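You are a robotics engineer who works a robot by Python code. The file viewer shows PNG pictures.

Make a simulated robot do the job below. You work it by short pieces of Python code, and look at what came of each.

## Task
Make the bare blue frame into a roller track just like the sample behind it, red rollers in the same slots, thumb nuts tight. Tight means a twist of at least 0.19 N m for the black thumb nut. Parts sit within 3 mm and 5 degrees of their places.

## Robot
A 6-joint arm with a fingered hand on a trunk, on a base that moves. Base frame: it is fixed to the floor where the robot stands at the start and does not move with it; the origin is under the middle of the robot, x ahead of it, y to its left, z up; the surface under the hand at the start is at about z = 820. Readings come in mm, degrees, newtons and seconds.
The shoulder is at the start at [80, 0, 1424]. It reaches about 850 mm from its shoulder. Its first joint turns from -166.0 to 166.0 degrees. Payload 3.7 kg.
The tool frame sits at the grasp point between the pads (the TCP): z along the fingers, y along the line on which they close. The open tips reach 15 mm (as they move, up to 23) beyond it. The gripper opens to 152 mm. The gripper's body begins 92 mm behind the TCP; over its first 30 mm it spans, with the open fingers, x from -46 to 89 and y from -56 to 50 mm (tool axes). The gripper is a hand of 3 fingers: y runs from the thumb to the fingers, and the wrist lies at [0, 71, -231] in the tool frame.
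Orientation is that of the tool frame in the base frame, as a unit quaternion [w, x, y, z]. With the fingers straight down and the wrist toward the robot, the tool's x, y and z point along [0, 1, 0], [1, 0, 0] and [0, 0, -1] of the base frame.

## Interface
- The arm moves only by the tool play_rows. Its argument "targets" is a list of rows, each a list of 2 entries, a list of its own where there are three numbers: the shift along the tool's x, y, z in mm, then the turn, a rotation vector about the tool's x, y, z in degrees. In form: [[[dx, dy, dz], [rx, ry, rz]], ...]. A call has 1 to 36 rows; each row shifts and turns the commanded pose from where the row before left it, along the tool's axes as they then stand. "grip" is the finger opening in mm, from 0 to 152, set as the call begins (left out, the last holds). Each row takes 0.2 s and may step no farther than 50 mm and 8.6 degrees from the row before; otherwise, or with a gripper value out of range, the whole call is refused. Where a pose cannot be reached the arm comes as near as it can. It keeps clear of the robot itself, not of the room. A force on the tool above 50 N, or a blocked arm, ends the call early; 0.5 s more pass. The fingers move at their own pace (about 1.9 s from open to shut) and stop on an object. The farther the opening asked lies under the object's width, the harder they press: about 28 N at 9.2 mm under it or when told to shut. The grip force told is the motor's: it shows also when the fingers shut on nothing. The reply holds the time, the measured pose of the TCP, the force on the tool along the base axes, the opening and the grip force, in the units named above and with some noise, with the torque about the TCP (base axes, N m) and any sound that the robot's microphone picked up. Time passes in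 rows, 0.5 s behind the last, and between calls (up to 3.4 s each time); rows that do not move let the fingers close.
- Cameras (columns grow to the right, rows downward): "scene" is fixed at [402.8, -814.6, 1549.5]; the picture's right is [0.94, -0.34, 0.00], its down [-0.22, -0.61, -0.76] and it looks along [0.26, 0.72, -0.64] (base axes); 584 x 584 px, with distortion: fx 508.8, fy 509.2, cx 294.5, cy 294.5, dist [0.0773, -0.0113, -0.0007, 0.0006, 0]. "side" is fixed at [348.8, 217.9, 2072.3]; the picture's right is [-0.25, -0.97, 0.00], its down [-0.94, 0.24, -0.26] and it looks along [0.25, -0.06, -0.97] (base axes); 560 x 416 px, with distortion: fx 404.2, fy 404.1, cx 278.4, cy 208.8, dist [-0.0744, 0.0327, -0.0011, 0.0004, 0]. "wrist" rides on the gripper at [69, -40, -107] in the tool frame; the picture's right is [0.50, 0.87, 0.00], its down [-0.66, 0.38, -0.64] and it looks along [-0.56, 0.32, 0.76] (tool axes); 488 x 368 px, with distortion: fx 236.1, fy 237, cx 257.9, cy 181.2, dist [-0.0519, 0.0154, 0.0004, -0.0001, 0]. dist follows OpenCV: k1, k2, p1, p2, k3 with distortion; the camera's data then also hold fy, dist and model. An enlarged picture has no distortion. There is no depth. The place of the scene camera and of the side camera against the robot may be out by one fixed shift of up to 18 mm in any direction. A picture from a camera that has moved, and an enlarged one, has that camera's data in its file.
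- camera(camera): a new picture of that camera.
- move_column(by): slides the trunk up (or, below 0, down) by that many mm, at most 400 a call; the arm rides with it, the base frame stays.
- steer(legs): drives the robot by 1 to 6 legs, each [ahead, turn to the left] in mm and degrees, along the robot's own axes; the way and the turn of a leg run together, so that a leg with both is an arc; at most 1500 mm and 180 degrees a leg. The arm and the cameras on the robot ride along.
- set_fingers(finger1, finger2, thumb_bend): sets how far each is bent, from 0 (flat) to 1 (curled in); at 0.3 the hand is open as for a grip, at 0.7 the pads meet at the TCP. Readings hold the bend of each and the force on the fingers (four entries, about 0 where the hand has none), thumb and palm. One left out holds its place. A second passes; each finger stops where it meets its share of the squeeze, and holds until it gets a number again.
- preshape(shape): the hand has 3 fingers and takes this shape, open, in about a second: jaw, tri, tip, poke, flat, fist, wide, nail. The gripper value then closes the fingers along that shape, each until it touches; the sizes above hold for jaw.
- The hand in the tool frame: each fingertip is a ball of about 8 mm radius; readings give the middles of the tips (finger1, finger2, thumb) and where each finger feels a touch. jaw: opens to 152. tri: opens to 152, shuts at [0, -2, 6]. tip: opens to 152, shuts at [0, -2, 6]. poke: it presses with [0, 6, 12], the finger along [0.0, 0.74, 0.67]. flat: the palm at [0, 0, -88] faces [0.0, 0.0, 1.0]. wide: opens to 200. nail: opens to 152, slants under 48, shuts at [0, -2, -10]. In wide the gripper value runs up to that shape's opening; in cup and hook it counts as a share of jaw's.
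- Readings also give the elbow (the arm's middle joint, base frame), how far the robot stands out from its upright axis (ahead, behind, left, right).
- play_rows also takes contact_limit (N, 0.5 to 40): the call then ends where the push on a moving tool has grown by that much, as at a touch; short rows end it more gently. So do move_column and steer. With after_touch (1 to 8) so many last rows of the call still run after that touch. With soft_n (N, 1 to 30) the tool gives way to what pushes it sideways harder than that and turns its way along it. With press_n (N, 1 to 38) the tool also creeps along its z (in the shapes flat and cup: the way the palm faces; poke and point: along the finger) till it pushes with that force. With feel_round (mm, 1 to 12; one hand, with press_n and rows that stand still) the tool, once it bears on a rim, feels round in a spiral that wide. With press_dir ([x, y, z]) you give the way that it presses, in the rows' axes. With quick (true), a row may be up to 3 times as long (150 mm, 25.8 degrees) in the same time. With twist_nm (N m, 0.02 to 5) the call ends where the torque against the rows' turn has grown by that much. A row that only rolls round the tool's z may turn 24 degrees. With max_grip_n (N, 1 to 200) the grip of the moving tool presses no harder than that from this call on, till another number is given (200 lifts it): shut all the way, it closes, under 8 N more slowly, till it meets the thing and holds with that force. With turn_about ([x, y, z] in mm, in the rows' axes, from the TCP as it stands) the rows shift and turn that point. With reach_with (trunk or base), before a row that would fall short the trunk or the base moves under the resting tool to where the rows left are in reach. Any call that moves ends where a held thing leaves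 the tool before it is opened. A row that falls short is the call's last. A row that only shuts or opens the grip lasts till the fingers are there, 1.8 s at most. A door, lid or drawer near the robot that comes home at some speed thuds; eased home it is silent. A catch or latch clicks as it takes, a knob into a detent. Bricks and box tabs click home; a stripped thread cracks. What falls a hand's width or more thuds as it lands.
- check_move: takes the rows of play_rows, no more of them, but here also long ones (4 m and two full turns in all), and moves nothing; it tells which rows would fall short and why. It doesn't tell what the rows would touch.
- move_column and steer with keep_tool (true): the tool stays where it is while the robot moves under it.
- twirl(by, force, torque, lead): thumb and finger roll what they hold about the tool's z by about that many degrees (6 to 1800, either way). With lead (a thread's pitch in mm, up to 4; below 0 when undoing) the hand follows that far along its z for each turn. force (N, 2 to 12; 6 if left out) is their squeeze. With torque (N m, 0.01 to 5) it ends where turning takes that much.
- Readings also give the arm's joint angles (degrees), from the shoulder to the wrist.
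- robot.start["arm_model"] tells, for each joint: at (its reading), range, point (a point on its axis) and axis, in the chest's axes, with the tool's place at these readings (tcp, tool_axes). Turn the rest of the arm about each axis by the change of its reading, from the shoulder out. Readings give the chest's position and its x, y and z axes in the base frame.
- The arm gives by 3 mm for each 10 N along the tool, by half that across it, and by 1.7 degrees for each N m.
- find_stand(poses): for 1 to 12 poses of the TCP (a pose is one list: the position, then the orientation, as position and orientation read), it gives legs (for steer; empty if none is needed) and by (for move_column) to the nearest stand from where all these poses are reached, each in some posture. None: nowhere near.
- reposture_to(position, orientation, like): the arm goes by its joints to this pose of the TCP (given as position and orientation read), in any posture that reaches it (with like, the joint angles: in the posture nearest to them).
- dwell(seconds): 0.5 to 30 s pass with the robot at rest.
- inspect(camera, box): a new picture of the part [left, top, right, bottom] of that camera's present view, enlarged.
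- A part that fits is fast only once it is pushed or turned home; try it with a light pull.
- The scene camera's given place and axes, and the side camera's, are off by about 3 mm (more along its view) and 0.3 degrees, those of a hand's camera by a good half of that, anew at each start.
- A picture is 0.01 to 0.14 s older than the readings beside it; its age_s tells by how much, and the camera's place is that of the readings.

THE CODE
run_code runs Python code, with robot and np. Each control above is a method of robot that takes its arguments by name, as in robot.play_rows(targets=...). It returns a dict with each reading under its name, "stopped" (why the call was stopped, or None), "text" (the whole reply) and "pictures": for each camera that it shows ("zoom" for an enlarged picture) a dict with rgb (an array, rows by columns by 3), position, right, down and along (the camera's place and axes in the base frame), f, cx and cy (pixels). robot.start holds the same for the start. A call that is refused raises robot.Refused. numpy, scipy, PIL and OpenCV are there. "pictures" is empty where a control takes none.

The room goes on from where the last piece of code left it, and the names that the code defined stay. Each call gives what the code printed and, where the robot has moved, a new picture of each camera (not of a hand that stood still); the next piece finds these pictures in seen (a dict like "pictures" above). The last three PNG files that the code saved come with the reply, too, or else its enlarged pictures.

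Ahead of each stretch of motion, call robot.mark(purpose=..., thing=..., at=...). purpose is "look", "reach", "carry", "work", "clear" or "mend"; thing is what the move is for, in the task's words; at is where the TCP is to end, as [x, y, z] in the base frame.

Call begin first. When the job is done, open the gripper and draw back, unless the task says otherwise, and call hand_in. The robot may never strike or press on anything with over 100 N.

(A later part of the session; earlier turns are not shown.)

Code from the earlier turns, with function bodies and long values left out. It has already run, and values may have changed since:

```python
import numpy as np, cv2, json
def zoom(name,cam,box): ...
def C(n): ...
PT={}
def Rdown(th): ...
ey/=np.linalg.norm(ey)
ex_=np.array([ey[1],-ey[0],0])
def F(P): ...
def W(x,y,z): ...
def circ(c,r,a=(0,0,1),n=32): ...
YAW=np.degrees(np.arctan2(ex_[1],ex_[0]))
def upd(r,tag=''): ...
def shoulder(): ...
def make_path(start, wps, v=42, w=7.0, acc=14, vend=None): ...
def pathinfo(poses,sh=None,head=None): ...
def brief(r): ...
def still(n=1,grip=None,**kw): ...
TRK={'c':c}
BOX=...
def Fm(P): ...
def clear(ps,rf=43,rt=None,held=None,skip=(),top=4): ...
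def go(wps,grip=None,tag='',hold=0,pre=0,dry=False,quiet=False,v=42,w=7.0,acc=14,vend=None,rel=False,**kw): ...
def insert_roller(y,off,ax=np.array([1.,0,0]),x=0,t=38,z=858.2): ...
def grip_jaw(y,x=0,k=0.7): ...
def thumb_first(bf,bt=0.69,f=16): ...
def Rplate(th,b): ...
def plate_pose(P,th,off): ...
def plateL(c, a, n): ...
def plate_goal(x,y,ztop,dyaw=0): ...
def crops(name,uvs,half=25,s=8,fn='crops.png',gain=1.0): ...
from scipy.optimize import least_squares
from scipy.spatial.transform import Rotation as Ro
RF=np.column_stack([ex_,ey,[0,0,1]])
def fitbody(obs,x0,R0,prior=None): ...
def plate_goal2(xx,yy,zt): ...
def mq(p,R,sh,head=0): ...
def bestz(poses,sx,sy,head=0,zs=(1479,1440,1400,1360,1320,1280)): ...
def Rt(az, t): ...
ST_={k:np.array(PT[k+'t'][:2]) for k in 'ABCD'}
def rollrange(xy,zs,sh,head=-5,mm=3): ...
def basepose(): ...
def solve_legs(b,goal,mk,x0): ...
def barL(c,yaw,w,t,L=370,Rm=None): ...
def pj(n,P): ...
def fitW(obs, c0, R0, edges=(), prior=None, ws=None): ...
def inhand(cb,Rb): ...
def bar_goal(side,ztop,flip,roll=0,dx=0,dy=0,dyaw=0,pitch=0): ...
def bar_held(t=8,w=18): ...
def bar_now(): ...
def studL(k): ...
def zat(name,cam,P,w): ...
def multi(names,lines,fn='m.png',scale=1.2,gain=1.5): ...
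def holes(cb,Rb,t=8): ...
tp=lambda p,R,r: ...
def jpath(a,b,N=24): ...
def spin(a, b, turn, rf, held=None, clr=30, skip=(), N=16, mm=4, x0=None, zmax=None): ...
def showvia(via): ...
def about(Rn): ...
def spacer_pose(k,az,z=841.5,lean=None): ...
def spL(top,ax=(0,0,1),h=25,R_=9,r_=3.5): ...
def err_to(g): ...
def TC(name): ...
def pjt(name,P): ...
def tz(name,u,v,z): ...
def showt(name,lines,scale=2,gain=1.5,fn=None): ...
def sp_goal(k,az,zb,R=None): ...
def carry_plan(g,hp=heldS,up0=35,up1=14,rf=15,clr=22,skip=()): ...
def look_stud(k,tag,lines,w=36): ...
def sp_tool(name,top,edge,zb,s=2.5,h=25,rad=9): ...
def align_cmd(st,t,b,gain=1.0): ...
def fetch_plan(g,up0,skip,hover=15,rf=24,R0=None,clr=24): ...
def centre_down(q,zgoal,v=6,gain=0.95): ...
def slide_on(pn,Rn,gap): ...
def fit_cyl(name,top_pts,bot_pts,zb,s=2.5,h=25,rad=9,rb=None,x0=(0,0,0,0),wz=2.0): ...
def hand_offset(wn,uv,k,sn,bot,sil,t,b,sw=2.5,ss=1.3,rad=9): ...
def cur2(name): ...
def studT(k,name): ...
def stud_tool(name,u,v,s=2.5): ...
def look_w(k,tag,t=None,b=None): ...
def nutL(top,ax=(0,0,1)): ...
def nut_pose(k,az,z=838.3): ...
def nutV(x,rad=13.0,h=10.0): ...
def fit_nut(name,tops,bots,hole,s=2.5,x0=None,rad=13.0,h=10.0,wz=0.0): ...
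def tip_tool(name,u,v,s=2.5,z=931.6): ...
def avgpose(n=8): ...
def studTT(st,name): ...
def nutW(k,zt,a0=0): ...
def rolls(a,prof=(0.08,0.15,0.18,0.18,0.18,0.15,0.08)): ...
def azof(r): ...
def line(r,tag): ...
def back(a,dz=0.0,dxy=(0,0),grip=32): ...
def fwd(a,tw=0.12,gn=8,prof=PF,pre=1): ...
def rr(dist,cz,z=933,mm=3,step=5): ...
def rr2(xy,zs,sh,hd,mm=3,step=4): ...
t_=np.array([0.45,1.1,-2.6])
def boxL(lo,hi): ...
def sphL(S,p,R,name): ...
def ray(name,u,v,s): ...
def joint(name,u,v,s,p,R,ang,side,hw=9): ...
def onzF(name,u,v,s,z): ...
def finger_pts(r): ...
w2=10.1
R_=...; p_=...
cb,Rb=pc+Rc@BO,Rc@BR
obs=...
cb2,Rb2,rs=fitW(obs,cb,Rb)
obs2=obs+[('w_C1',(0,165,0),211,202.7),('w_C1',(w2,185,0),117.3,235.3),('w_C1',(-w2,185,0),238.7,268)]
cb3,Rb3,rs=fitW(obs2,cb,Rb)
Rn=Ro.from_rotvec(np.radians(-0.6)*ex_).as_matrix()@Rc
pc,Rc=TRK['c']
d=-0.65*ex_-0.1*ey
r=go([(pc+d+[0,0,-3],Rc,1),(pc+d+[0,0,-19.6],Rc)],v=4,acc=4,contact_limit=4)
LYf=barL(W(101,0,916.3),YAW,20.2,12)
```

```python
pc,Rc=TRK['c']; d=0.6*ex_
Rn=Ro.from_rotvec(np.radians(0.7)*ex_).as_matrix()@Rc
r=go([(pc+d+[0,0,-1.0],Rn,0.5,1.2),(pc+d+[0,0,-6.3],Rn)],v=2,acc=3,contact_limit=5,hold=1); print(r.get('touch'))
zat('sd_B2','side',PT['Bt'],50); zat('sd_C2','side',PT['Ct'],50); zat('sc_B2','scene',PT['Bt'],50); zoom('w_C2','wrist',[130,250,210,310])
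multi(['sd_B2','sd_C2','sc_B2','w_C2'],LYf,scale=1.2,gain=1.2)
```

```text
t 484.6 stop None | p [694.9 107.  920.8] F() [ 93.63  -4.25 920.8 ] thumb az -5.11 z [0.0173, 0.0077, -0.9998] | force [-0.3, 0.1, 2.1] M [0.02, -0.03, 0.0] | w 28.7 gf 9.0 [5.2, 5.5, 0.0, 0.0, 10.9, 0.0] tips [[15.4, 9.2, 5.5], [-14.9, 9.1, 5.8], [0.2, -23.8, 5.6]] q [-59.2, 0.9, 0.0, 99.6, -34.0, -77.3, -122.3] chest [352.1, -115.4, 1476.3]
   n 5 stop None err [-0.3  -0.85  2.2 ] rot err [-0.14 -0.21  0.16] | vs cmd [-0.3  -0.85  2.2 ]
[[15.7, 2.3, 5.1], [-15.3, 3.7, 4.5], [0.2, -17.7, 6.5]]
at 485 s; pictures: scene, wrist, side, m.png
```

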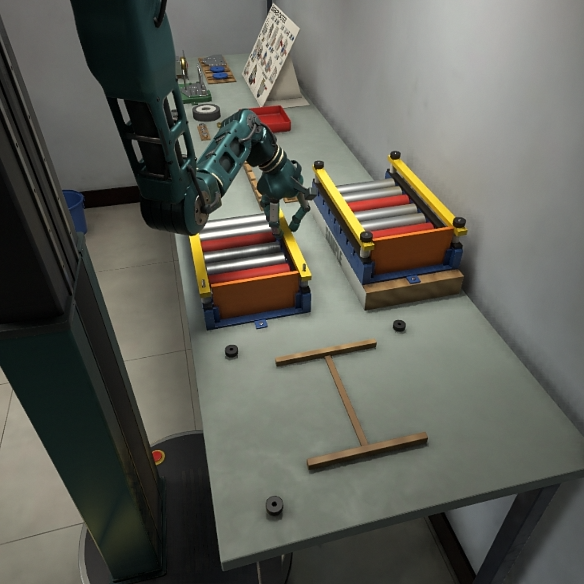

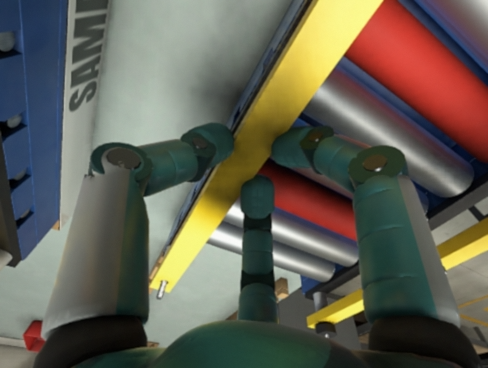

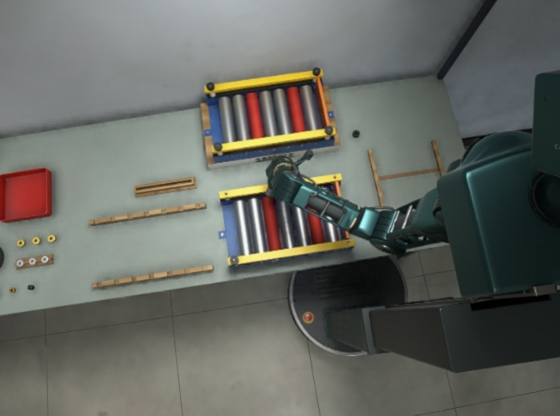

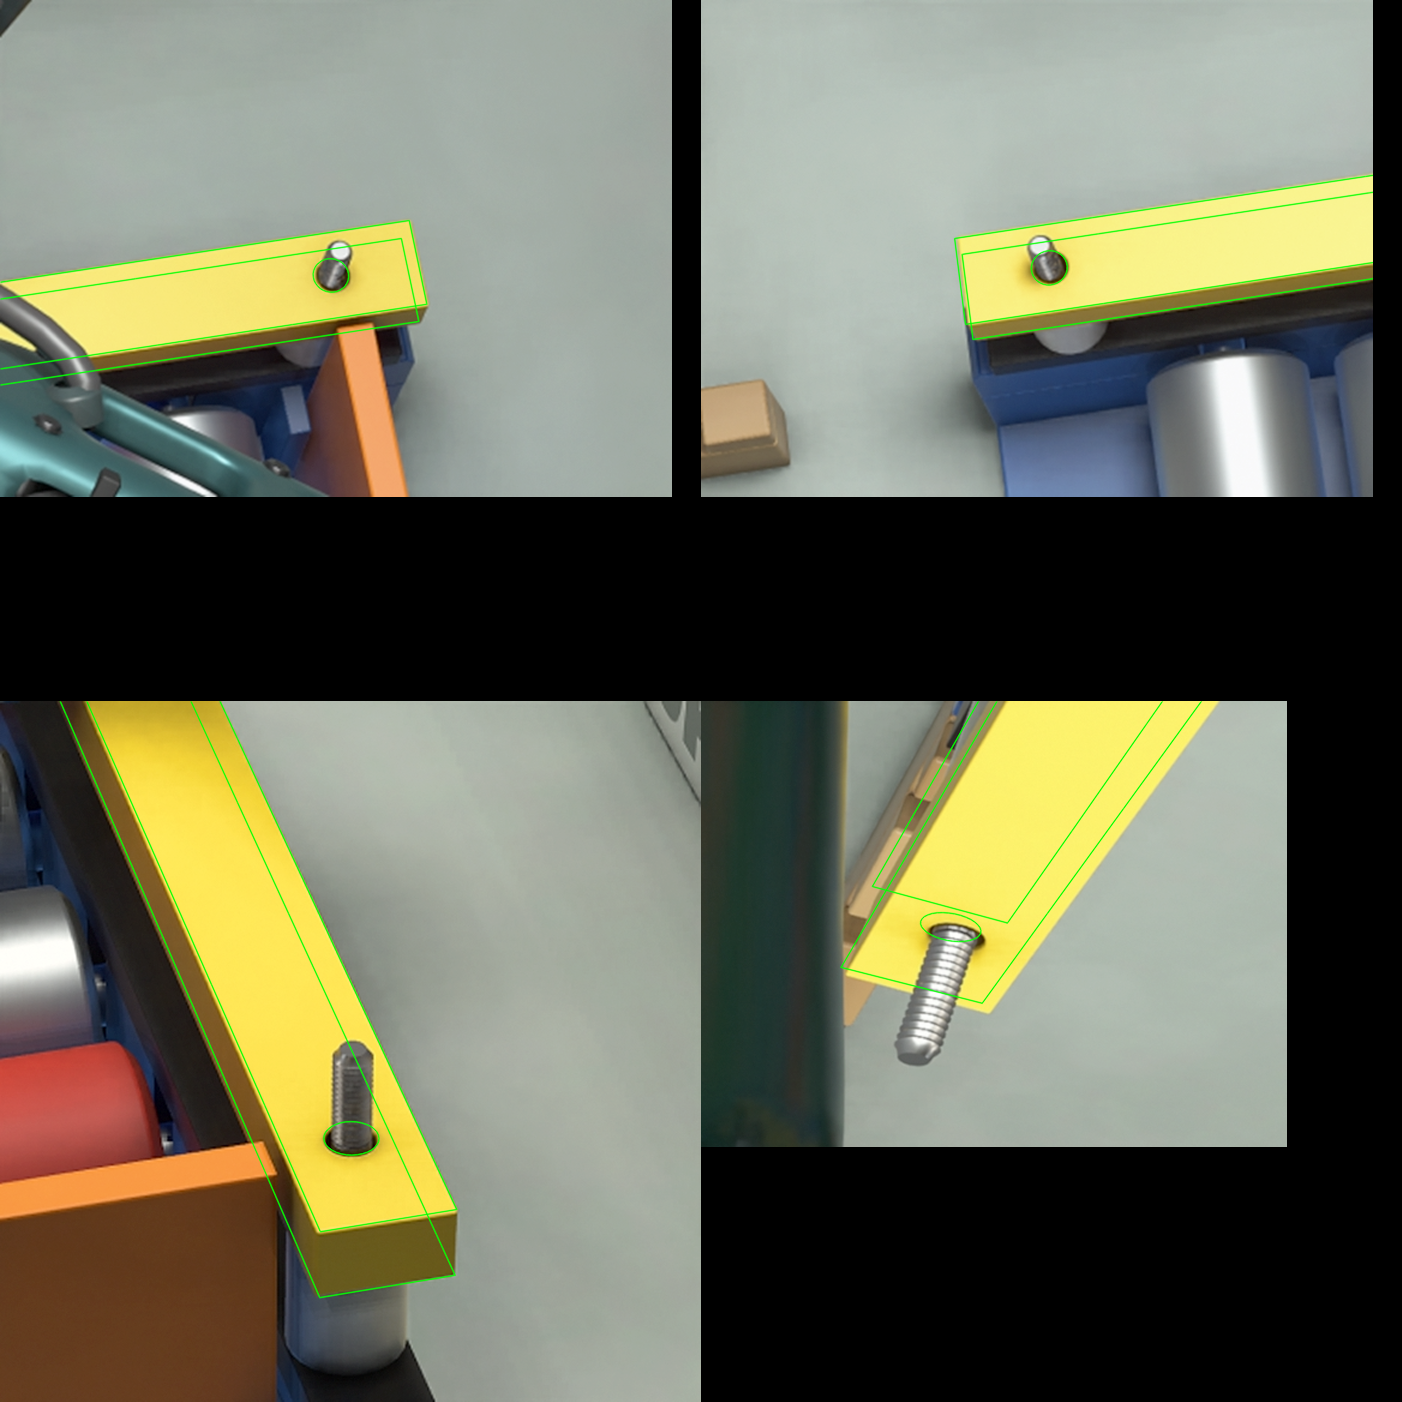

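```python
BOX['railF']=([90.5,-185,900],[111.5,185,916.5])
sh,hd=shoulder()
for az in (-110,-100,-90,-80,-70,-60,-50,-40,-30):
    g=nut_pose('N3',az); print(az,[round(mq(*g,sh-[0,0,dz],hd)[0],1) for dz in (0,35)],clear([g],rf=28,skip=('N3','table'),top=2))
for dz in (0,20,30,40,50): print(dz,rr2(np.array(ST_['C']),(930,936),sh-[0,0,dz],hd,mm=2.5,step=2))
g=nut_pose('N3',-60)
wp=fetch_plan((g[0]+[0,0,35],g[1]),40,('N3',),hover=18,rf=27,clr=26); showvia(wp)
ps=make_path(TRK['c'],wp); print(pathinfo(ps),clear(ps[2:],rf=27,skip=('N3',),top=5))
```

```text
-110 [np.float64(4.4), np.float64(16.0)] [('sample', (17.7, 0, 3)), ('sampleTop', (42.9, 0, 39))]
-100 [np.float64(8.7), np.float64(20.5)] [('sample', (23.7, 0, 36)), ('sampleTop', (42.1, 0, 39))]
-90 [np.float64(13.1), np.float64(19.3)] [('sample', (23.7, 0, 36)), ('smN0', (40.9, 0, 40))]
-80 [np.float64(17.4), np.float64(17.9)] [('sample', (17.3, 0, 15)), ('smN0', (39.9, 0, 40))]
-70 [np.float64(21.6), np.float64(16.8)] [('sample', (11.1, 0, 15)), ('sampleTop', (40.1, 0, 15))]
-60 [np.float64(23.6), np.float64(15.8)] [('sample', (6.3, 0, 15)), ('sampleTop', (35.3, 0, 15))]
-50 [np.float64(22.8), np.float64(15.1)] [('sample', (3.0, 0, 15)), ('sampleTop', (32.0, 0, 15))]
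-40 [np.float64(22.1), np.float64(14.5)] [('sample', (1.3, 0, 15)), ('sampleTop', (30.3, 0, 15))]
-30 [np.float64(21.6), np.float64(14.1)] [('sample', (1.4, 0, 15)), ('sampleTop', (30.4, 0, 15))]
0 [(-46, 46, '-'), (64, 154, '+')]
20 [(-56, 46, '-'), (64, 166, '+')]
30 [(-62, 46, '-'), (64, 170, '+')]
40 [(-66, 44, '-'), (64, 176, '+')]
50 [(-72, 44, '-'), (64, 182, '+')]
[695. 108. 959.] -5 [ 0.01  0.01 -1.  ] 19.3 [ -59.    2.    0.  107.  -33.  -84. -127.]
[709.  84. 969.] -9 [ 0.01  0.01 -1.  ] 19.2 [ -55.    2.    0.  110.  -33.  -86. -129.]
[723.  59. 980.] -14 [ 0.01  0.   -1.  ] 19.2 [ -50.    2.    0.  112.  -33.  -88. -130.]
[736.  35. 992.] -18 [ 0.01  0.   -1.  ] 19.3 [ -45.    2.    0.  115.  -32.  -90. -132.]
[ 749.   10. 1004.] -22 [ 0.01  0.   -1.  ] 19.4 [ -41.    3.    0.  116.  -32.  -92. -134.]
[ 762.  -14. 1014.] -26 [ 0.01 -0.   -1.  ] 19.6 [ -36.    4.    0.  117.  -32.  -94. -135.]
[ 774.  -39. 1022.] -31 [ 0.01 -0.   -1.  ] 19.9 [ -31.    5.    0.  117.  -32.  -95. -136.]
[ 787.  -63. 1026.] -35 [ 0.01  0.   -1.  ] 19.3 [ -27.    7.    0.  117.  -32.  -96. -137.]
[ 798.  -88. 1026.] -39 [ 0.01  0.   -1.  ] 19.6 [ -22.    8.    0.  115.  -31.  -95. -137.]
[ 809. -113. 1021.] -43 [ 0.  0. -1.] 21.0 [ -18.    9.    0.  112.  -31.  -94. -136.]
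[ 818. -138. 1008.] -47 [ 0.  0. -1.] 21.2 [ -14.   10.    0.  108.  -31.  -91. -135.]
[ 825. -160.  989.] -51 [ 0.  0. -1.] 21.4 [ -11.   10.    0.  103.  -31.  -88. -132.]
[ 832. -177.  964.] -55 [ 0.  0. -1.] 21.6 [  -9.   11.    0.   97.  -32.  -84. -128.]
[ 844. -187.  918.] -60 [ 0.  0. -1.] 22.5 [  -8.   13.    0.   84.  -35.  -77. -118.]
[ 844. -187.  891.] -60 [ 0.  0. -1.] 22.6 [  -8.   14.    0.   77.  -36.  -72. -114.]
n=14 margin 19.1 at row 0 q=[ -59.    1.    0.  102.  -33.  -79. -124.] maxstep 10 [('sample', (7.6, 11, 15)), ('smN0', (25.1, 6, 23)), ('sampleTop', (34.1, 9, 15)), ('railF', (39.8, 0, 11)), ('table', (55.3, 11, 11))]
at 485 s; pictures: none, as the robot has not moved
```

```python
g=nut_pose('N3',-88); pc,Rc=TRK['c']
wp=[(pc+[0,0,42],Rc,18,20),(W(120,-170,972),Rdown(-38),60),(W(215,-272,950),Rdown(-75),50),(g[0]+[0,0,80],g[1],10),(g[0]+[0,0,63],g[1])]
ps=make_path(TRK['c'],wp); print(pathinfo(ps),clear(ps[2:],rf=27,skip=('N3',),top=5))
assert clear(ps[2:],rf=27,skip=('N3',),top=1)[0][1][0]>15
robot.mark(purpose='reach',thing='black thumb nut',at=[float(v) for v in g[0]])
r=go(wp,grip=36,pre=1,max_grip_n=6)
r=upd(robot.move_column(by=-45)); brief(r); TRK['c']=(TRK['c'][0]+[0,0,-45],TRK['c'][1])
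zoom('w_n3a','wrist',[216,102,300,186]); p_,R_=cur2('w_n3a'); t_=R_.T@(PT['N3']-p_); print(t_,p_); showt('w_n3a',nutL(t_,(0,0,-1)),scale=2.5,gain=1.6)
```

```text
n=16 margin 18.6 at row 7 q=[ -30.   -5.    0.  117.  -36.  -93. -122.] maxstep 11 [('sampleTop', (10.9, 8, 18)), ('smN0', (12.3, 8, 16)), ('sample', (19.0, 8, 23)), ('studB', (23.8, 4, 11)), ('railF', (31.6, 0, 23))]
Traceback (most recent call last):
  File "code265", line 4, in <module>
    assert clear(ps[2:],rf=27,skip=('N3',),top=1)[0][1][0]>15
           ^^^^^^^^^^^^^^^^^^^^^^^^^^^^^^^^^^^^^^^^^^^^^^^^^^
AssertionError
at 485 s; pictures: none, as the robot has not moved
```

```python
wp=[(pc+[0,0,42],Rc,18,20),(W(108,-190,978),Rdown(-40),60),(W(205,-295,958),Rdown(-75),50),(g[0]+[0,0,82],g[1],10),(g[0]+[0,0,63],g[1])]
ps=make_path(TRK['c'],wp); print(pathinfo(ps),clear(ps[2:],rf=27,skip=('N3',),top=5))
assert clear(ps[2:],rf=27,skip=('N3',),top=1)[0][1][0]>15
robot.mark(purpose='reach',thing='black thumb nut',at=[float(v) for v in g[0]])
r=go(wp,grip=36,pre=1,max_grip_n=6)
r=upd(robot.move_column(by=-45)); brief(r); TRK['c']=(TRK['c'][0]+[0,0,-45],TRK['c'][1])
zoom('w_n3a','wrist',[216,102,300,186]); p_,R_=cur2('w_n3a'); t_=R_.T@(PT['N3']-p_); print(t_,p_); showt('w_n3a',nutL(t_,(0,0,-1)),scale=2.5,gain=1.6)
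```

```text
n=16 margin 18.6 at row 4 q=[ -47.   -6.    0.  118.  -35.  -91. -124.] maxstep 13 [('sample', (26.6, 13, 16)), ('studB', (30.7, 3, 11)), ('railF', (32.6, 0, 23)), ('smN0', (35.6, 7, 17)), ('sampleTop', (36.0, 8, 18))]
t 489.1 stop None | p [ 847.  -187.6  900.4] F() [ 272.   -283.73  900.4 ] thumb az -87.82 z [0.002, -0.002, -1.0] | force [-0.1, 0.4, -0.6] M [0.03, 0.0, -0.01] | w 35.5 gf 0.2 [0.0, 0.0, 0.0, 0.0, 0.0, 0.0] tips [[21.6, 12.8, 5.8], [-21.8, 13.2, 6.1], [0.3, -25.8, 5.5]] q [-9.0, 20.2, 0.0, 69.3, -40.1, -89.0, -90.3] chest [352.1, -115.2, 1476.3]
   n 17 stop None err [ 3.28 -1.07 -0.9 ] rot err [-0.11 -0.12  0.18] | vs cmd [ 3.28 -1.07 -0.9 ]
t 490.2 stop None | p [ 845.9 -186.6  855.2] F() [ 270.81 -282.83  855.2 ] thumb az -87.82 z [0.002, -0.002, -1.0] | force [-0.8, -0.1, 1.2] M [0.01, 0.0, 0.03] | w 35.5 gf 0.1 [0.0, 0.0, 0.0, 0.0, 0.0, 0.1] tips [[21.6, 12.8, 5.8], [-21.8, 13.2, 6.1], [0.3, -25.8, 5.5]] q [-9.0, 20.1, 0.0, 69.6, -40.1, -89.1, -90.4] chest [353.0, -115.7, 1431.6]
[ 3.12  0.15 19.99] [ 846.82 -186.49  854.39]
at 490 s; pictures: scene, wrist, side, ot_w_n3a.png
```

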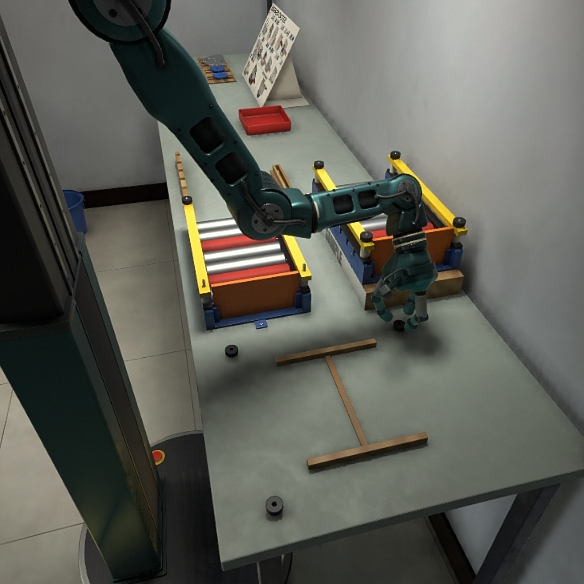

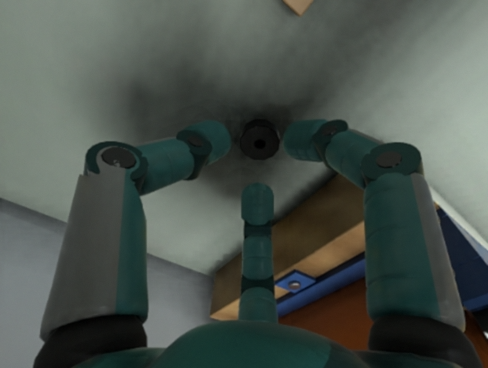

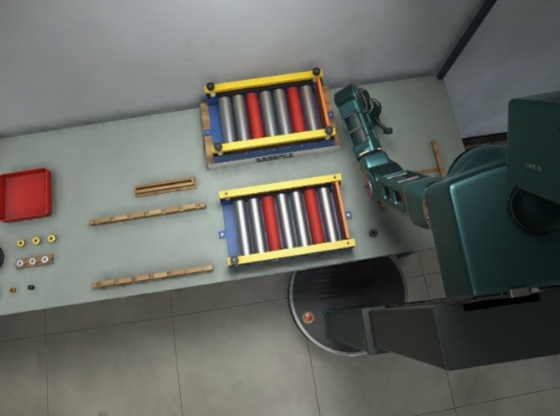

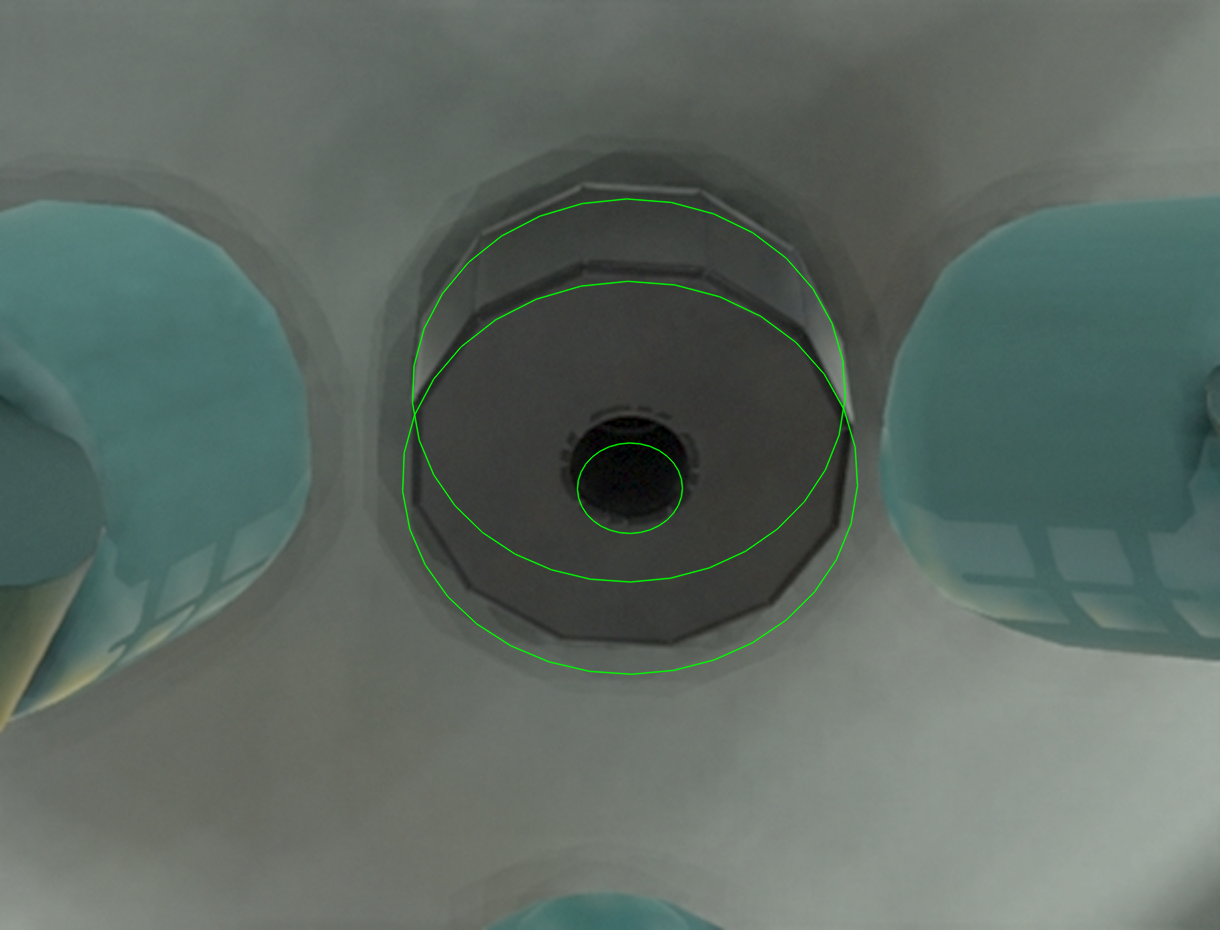

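```python
q_=tz('w_n3a',(629+.5)/2.5-.5,(467+.5)/2.5-.5,20.8); print(q_)
pc,Rc=TRK['c']; d=Rc@np.array([q_[0],q_[1],0])*0.9
r=go([(pc+d+[0,0,-5],Rc,2),(pc+d+[0,0,-17.6],Rc)],v=7,acc=5,hold=1)
zoom('w_n3b','wrist',[222,112,298,188]); print(cur2('w_n3b')[0]); showt('w_n3b',nutL([0,0,3.2],(0,0,-1)),scale=2,gain=1.8)
```

```text
[ 3.9  -0.33 20.8 ]
t 491.6 stop None | p [ 842.  -186.3  837.4] F() [ 266.9  -282.89  837.4 ] thumb az -87.82 z [0.002, -0.002, -1.0] | force [-0.1, -0.6, -0.3] M [0.03, 0.02, 0.03] | w 35.5 gf 0.1 [0.0, 0.1, 0.0, 0.1, 0.0, 0.1] tips [[21.6, 12.8, 5.8], [-21.8, 13.2, 6.1], [0.3, -25.8, 5.5]] q [-8.9, 20.0, 0.0, 65.7, -40.2, -86.0, -87.9] chest [353.3, -115.7, 1431.6]
   n 5 stop None err [ 1.78  0.65 -1.3 ] rot err [-0.11 -0.12  0.18] | vs cmd [ 1.78  0.65 -1.3 ]
[ 844.08 -186.96  836.54]
at 492 s; pictures: scene, wrist, side, ot_w_n3b.png
```

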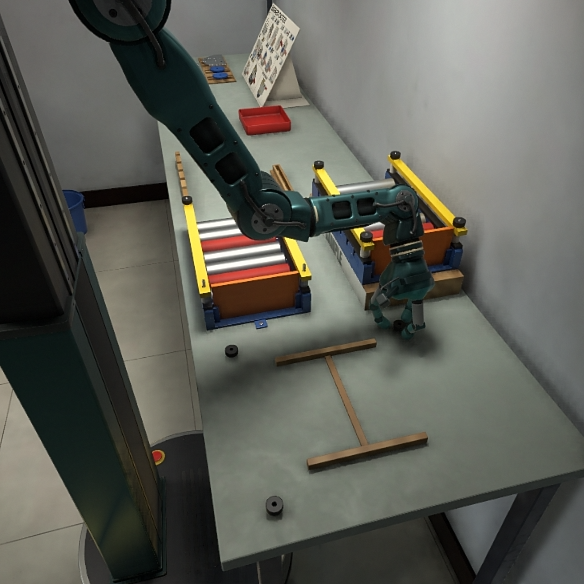

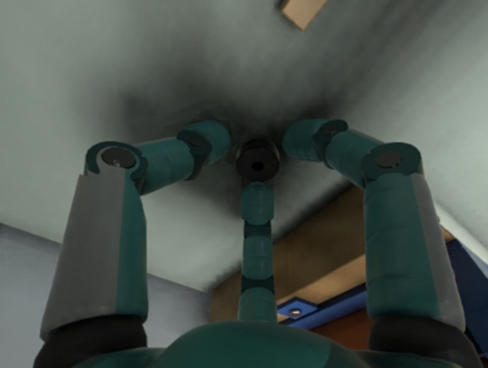

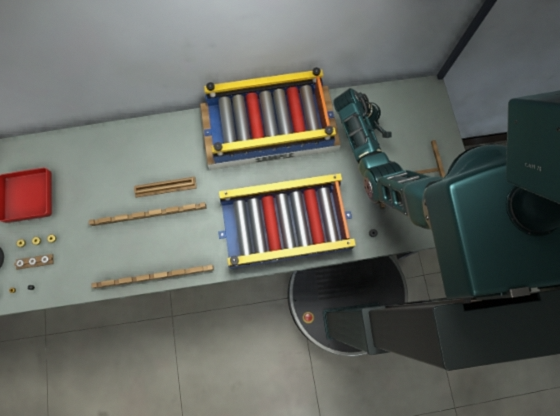

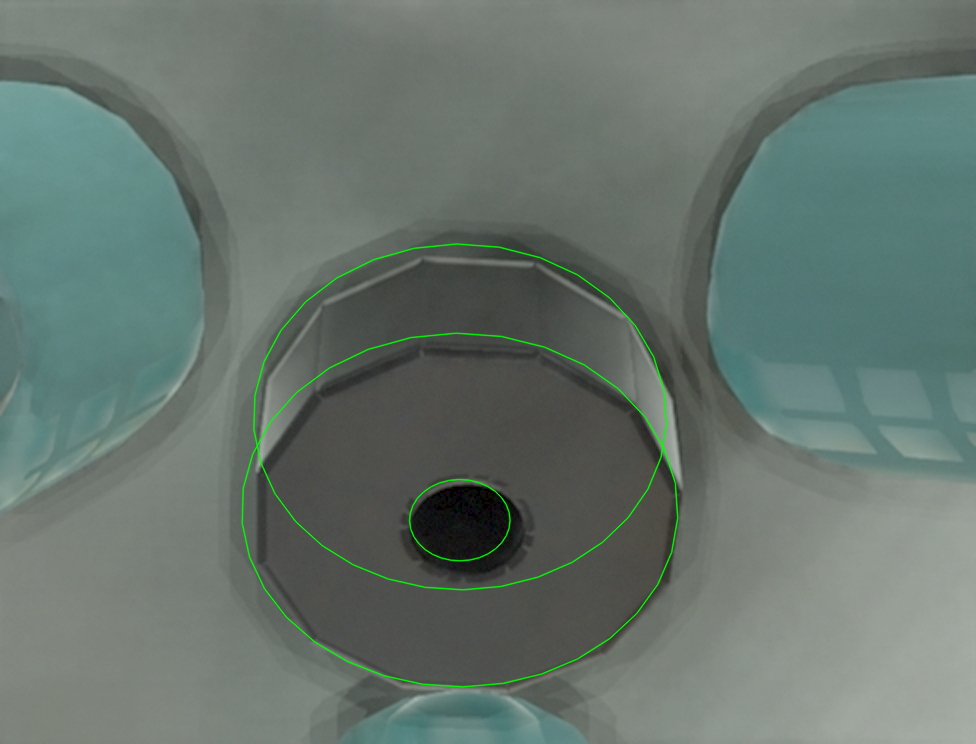

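```python
r=still(3,grip=15,max_grip_n=7); print(r['touch'])
zoom('w_n3c','wrist',[222,112,298,188]); showt('w_n3c',nutL([0,0,3.2],(0,0,-1)),scale=2,gain=1.8)
SO=np.array([0,0.7,16.2]); heldN=np.array([[0,0.7,8.5,13.]])
g=sp_goal('C',41,931.6+19); sh,hd=shoulder()
for az in (36,38,40,42,44): print(az,[round(mq(*sp_goal('C',az,z),sh,hd)[0],1) for z in (950,935,917)],clear([sp_goal('C',az,916)],rf=25,skip=('studC','railF','spC'),top=2))
print([ (az,clear([sp_goal('C',az,916)],rf=25,skip=('studC','railF','spC'),top=1)) for az in range(-70,45,20)])
wp=carry_plan(g,hp=heldN,up0=40,up1=12,rf=19,clr=26,skip=('N3',)); wp=[(TRK['c'][0]+[0,0,14],TRK['c'][1],5,8)]+wp; showvia(wp)
ps=make_path(TRK['c'],wp); print(pathinfo(ps),clear(ps[2:-2],rf=19,held=heldN,skip=('N3',),top=5))
```

```text
t 493.2 stop None | p [ 842.  -186.3  837.5] F() [ 266.9  -282.89  837.5 ] thumb az -87.82 z [0.002, -0.002, -1.0] | force [0.1, -0.7, -0.4] M [-0.03, -0.06, -0.03] | w 22.6 gf 6.9 [5.3, 5.6, 0.0, 0.0, 5.6, 0.1] tips [[16.6, 8.8, 5.7], [-15.4, 8.7, 5.1], [0.5, -17.7, 6.3]] q [-8.9, 20.0, 0.0, 65.7, -40.2, -86.0, -87.9] chest [353.4, -115.7, 1431.6]
[[10.5, 5.5, 5.6], [-11.2, 6.0, 4.9], [0.3, -12.0, 6.2]]
36 [np.float64(12.9), np.float64(13.7), np.float64(14.6)] [('barF', (38.2, 0, 11)), ('rollers', (42.8, 0, 11))]
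38 [np.float64(10.7), np.float64(11.4), np.float64(12.3)] [('barF', (38.2, 0, 11)), ('rollers', (43.1, 0, 11))]
40 [np.float64(8.5), np.float64(9.1), np.float64(9.9)] [('barF', (38.2, 0, 11)), ('rollers', (43.3, 0, 11))]
42 [np.float64(6.2), np.float64(6.8), np.float64(7.5)] [('barF', (38.2, 0, 11)), ('rollers', (43.6, 0, 11))]
44 [np.float64(4.0), np.float64(4.5), np.float64(5.0)] [('barF', (38.2, 0, 11)), ('rollers', (43.8, 0, 11))]
[(-70, [('barF', (38.2, 0, 35))]), (-50, [('barF', (38.4, 0, 23))]), (-30, [('barF', (38.5, 0, 23))]), (-10, [('barF', (38.3, 0, 23))]), (10, [('barF', (38.2, 0, 11))]), (30, [('barF', (38.2, 0, 11))])]
[ 840. -187.  853.] -88 [ 0.  0. -1.] 16.0 [ -9.  19.   0.  71. -40. -89. -90.]
[ 840. -187.  879.] -88 [ 0.  0. -1.] 15.8 [ -9.  18.   0.  77. -40. -94. -94.]
[ 844. -181.  925.] -79 [-0.    0.01 -1.  ] 15.4 [ -10.   18.    0.   88.  -39.  -97. -107.]
[ 848. -162.  964.] -70 [-0.    0.01 -1.  ] 15.6 [ -12.   18.    0.   96.  -38.  -99. -117.]
[ 851. -134.  994.] -61 [-0.    0.01 -1.  ] 14.0 [ -15.   19.    0.  102.  -37. -101. -126.]
[ 852.  -98. 1015.] -51 [-0.    0.01 -1.  ] 13.0 [ -20.   20.    0.  105.  -36. -102. -132.]
[ 847.  -59. 1025.] -41 [-0.  0. -1.] 13.1 [ -25.   20.    0.  107.  -34. -102. -136.]
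[ 837.  -19. 1026.] -31 [-0.01  0.   -1.  ] 14.2 [ -30.   20.    0.  109.  -32. -101. -140.]
[ 823.   21. 1022.] -22 [-0.01 -0.   -1.  ] 15.9 [ -36.   19.    0.  109.  -30.  -99. -143.]
[ 806.   61. 1013.] -12 [-0.01 -0.   -1.  ] 15.4 [ -41.   18.    0.  109.  -27.  -96. -145.]
[ 789.  100. 1005.] -2 [-0.02 -0.01 -1.  ] 15.2 [ -46.   17.    0.  108.  -25.  -93. -148.]
[773. 139. 998.] 7 [-0.02 -0.01 -1.  ] 15.4 [ -51.   18.    0.  105.  -22.  -90. -151.]
[758. 179. 993.] 17 [-0.01 -0.01 -1.  ] 16.1 [ -55.   19.    0.  102.  -19.  -86. -154.]
[743. 218. 988.] 27 [-0.01 -0.   -1.  ] 14.0 [ -59.   21.    0.   98.  -16.  -82. -158.]
[718. 276. 979.] 41 [ 0.  0. -1.] 6.9 [ -64.   24.    0.   90.  -10.  -75. -165.]
[718. 276. 967.] 41 [ 0.  0. -1.] 7.3 [ -64.   24.    0.   88.  -11.  -73. -165.]
n=23 margin 7.1 at row 21 q=[ -64.   24.    0.   90.  -11.  -75. -165.] maxstep 9 [('sampleTop', (23.3, 4, 23)), ('smN0', (23.9, 6, 41)), ('sample', (24.4, 1, 17)), ('studC', (30.7, 18, 41)), ('table', (41.7, 0, 41))]
at 493 s; pictures: scene, wrist, side, ot_w_n3c.png
```

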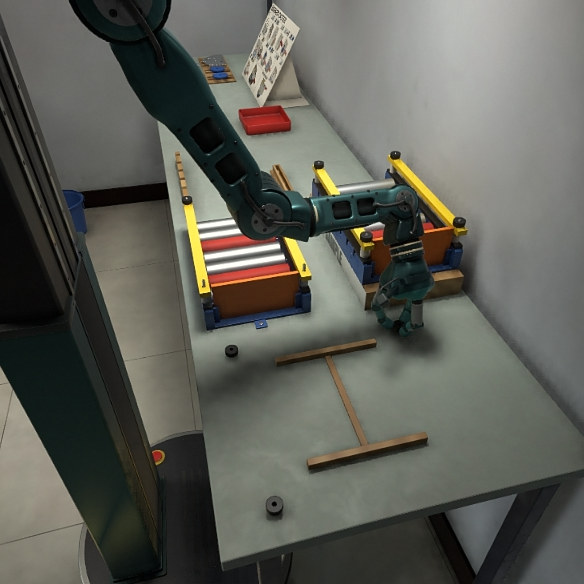

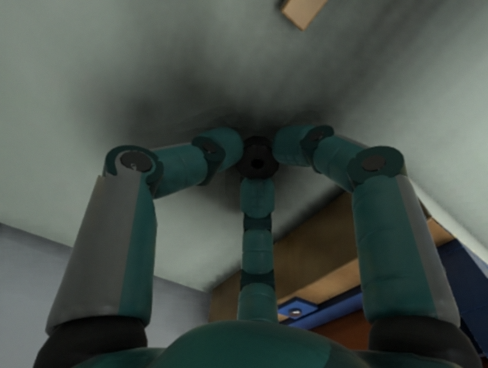

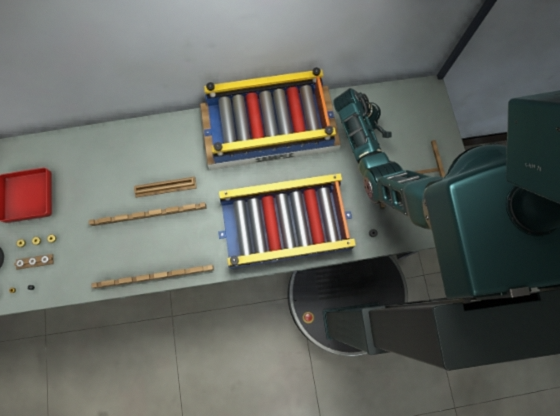

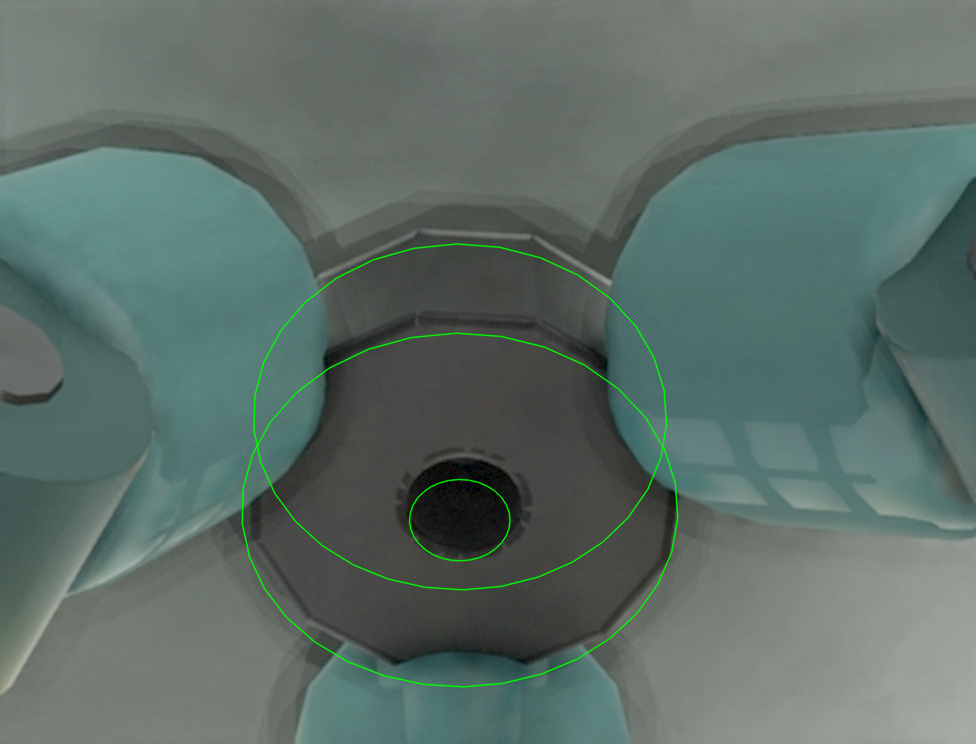

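```python
robot.mark(purpose='carry',thing='black thumb nut',at=[float(v) for v in sp_goal('C',41,920.3)[0]])
r=go(wp,hold=4); print(r['touch']); BOX.pop('N3')
zoom('w_nC1','wrist',[222,112,298,188]); print(cur2('w_nC1')[0]); showt('w_nC1',[],scale=2.5,gain=2.0)
zat('sc_nC1','scene',np.r_[ST_['C'],940],24); multi(['sc_nC1'],studL('C'),scale=1.5,gain=2.0,fn='m1.png')
```

```text
t 499.1 stop None | p [718.6 277.7 963. ] F() [101.64 167.9  963.  ] thumb az 41.23 z [0.0036, -0.0017, -1.0] | force [0.0, 0.4, 0.3] M [-0.02, 0.0, -0.01] | w 22.3 gf 7.1 [5.6, 5.5, 0.0, 0.0, 6.1, 0.1] tips [[15.9, 8.8, 5.4], [-16.0, 9.3, 5.6], [0.5, -17.7, 6.3]] q [-64.4, 23.5, 0.0, 87.7, -10.6, -72.4, -164.7] chest [353.3, -115.5, 1431.6]
   n 27 stop None err [ 0.18  2.04 -3.8 ] rot err [-0.1  -0.21  0.23] | vs cmd [ 0.18  2.04 -3.8 ]
[[11.0, 5.0, 6.3], [-11.1, 4.1, 5.5], [0.6, -11.7, 5.9]]
[715.85 277.55 962.54]
at 499 s; pictures: scene, wrist, side, ot_w_nC1.png, m1.png
```

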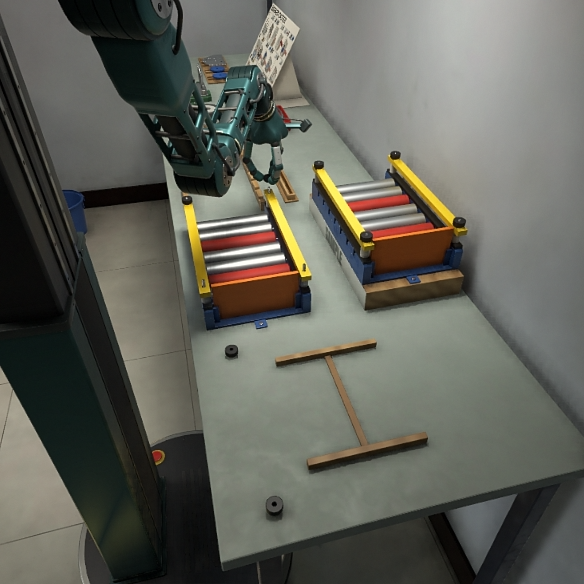

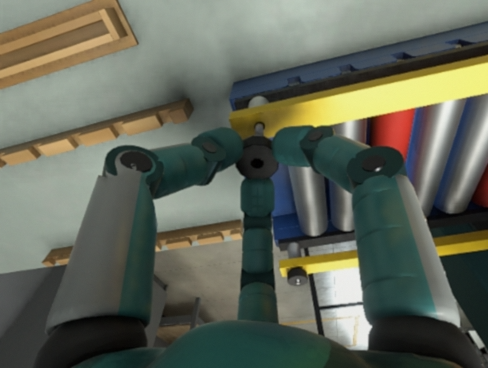

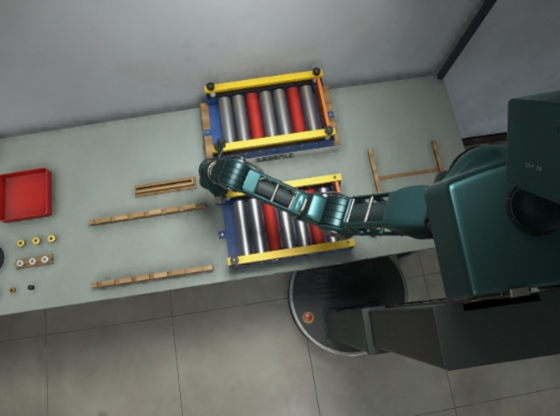

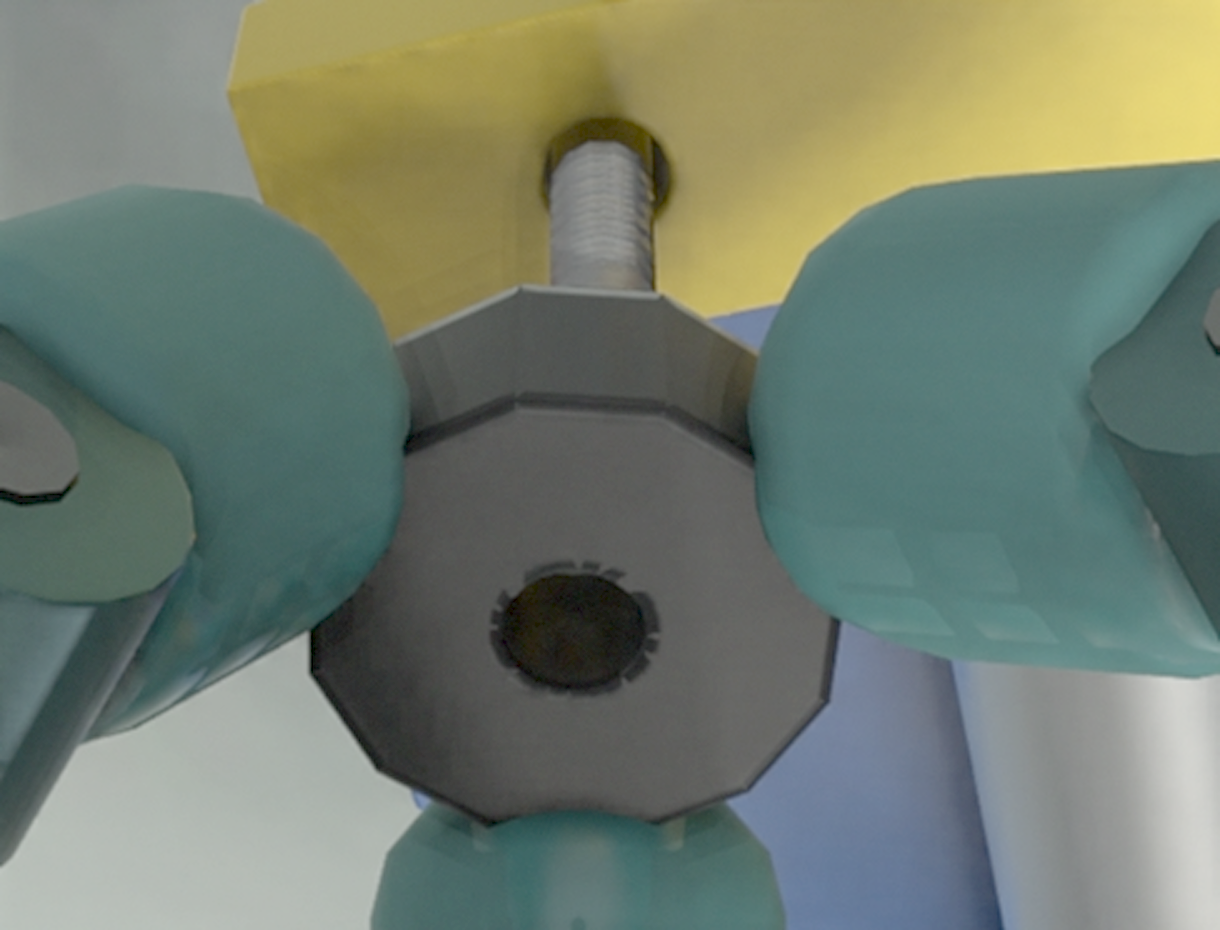

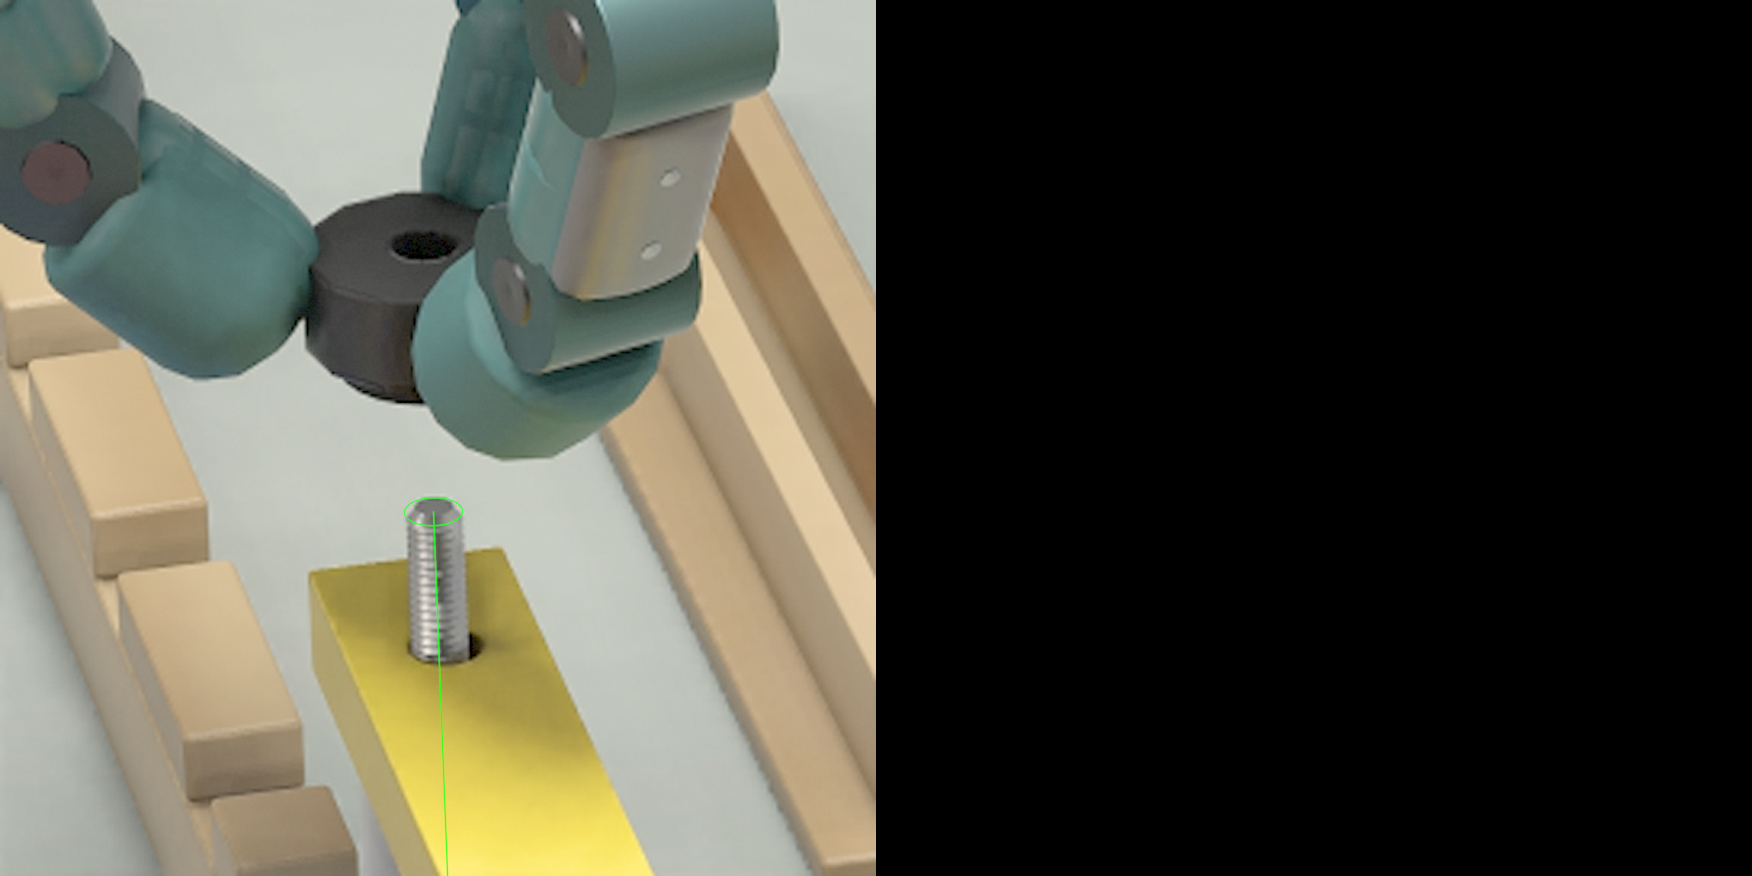

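```python
nc,nax,NL=fit_nut('w_nC1',[(516,399),(666,406),(830,700),(748,792),(378,770),(311,672)],[(521,287),(662,293)],[(575,629)],x0=(0,0,3.9),wz=1.0)
def nut_offset(wn,uv,k,sn,hole,nc,sw=2.5,ss=1.5,zedge=916.6):
    p,R=cur2(wn); uv=(np.array(uv)+.5)/sw-.5; hole=(np.array(hole)+.5)/ss-.5
    def res(d):
        pp=p+d
        e=pjt(wn,np.array([R.T@(q-pp) for q in circ(np.r_[ST_[k],zedge],3,n=72)])); cen=pjt(wn,R.T@(np.r_[ST_[k],zedge]-pp)); sc=np.ptp(e[:,0])/6
        o=[(cen[0]-uv[0])/sc,(e[:,1].min()-uv[1])/sc]
        P=pp+R@nc; c_=C(sn); o+=list((pj(sn,P)-hole)*np.linalg.norm(P-np.array(c_['position']))/c_['f'])
        return np.r_[o,0.1*d]
    s=least_squares(res,np.array([0.1,0.1,0.1]),diff_step=None,jac='3-point'); pp=p+s.x
    print('hand',pp,'res',np.round(res(s.x),2)); return R.T@(np.r_[ST_[k],931.6]-pp)
st=nut_offset('w_nC1',(602,141),'C','sc_nC1',(424,244.5),nc); print(st,st-(nc+13*nax))
```

```text
top [ 0.99 -0.56  3.31] axis [0.3 0.4] collar bottom [ 1.07 -0.47 16.31] rms px 0.37
hand [717.13 277.04 964.18] res [-0.04  0.26 -0.26 -0.1   0.13 -0.05  0.16]
[ 1.79  0.72 32.58] [ 0.72  1.19 16.27]
at 499 s; pictures: none, as the robot has not moved
```

```python
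def nut_on(st,nc,nax,gain=0.9):
    pc,Rc=TRK['c']; b=nc+13*nax; d=Rc@(st-b); gap=-d[2]; d[2]=0; pn=pc+gain*d
    r=go([(pn+[0,0,-4],Rc,1,4),(pn+[0,0,-gap+2.5],Rc,1,5),(pn+[0,0,-gap-4],Rc,1,1.6),(pn+[0,0,-gap-12.3],Rc,0,2.5)],v=5,acc=3,contact_limit=2.5); print(r.get('touch')); return r
r=nut_on(st,nc,nax)
zoom('w_nC2','wrist',[222,112,298,188]); print(cur2('w_nC2')[0]); showt('w_nC2',NL,scale=2,gain=2.0)
zat('sc_nC2','scene',np.r_[ST_['C'],928],24); multi(['sc_nC2'],nutW('C',933.3),scale=1.5,gain=2.0,fn='m1.png')
```

```text
t 501.0 stop stopped in row 7: the force on the tool changed by as much as was asked; the commanded pose now lies on the row's line, as far along as the tool got | p [720.6 275.2 947.6] F() [103.86 165.59 947.6 ] thumb az 41.23 z [0.0036, -0.0017, -1.0] | force [-1.2, 0.4, 1.2] M [0.0, 0.02, 0.01] | w 21.5 gf 7.1 [5.8, 5.8, 0.0, 0.1, 6.8, 0.0] tips [[15.8, 9.1, 6.2], [-15.6, 9.3, 4.6], [0.5, -17.7, 6.3]] q [-64.1, 22.8, 0.0, 85.3, -10.6, -69.3, -164.4] chest [353.4, -115.4, 1431.6]
   n 11 stop stopped in row 7: the force on the tool changed by as much as was asked; the commanded pose now lies on the row's line, as far along as the tool got err [2.57 0.73 9.37] rot err [-0.1  -0.21  0.23] | vs cmd [2.57 0.73 9.37]
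[[11.1, 5.4, 6.2], [-10.4, 5.5, 5.8], [-0.6, -12.9, 6.0]]
[717.38 276.88 947.64]
at 501 s; pictures: scene, wrist, side, ot_w_nC2.png, m1.png
```

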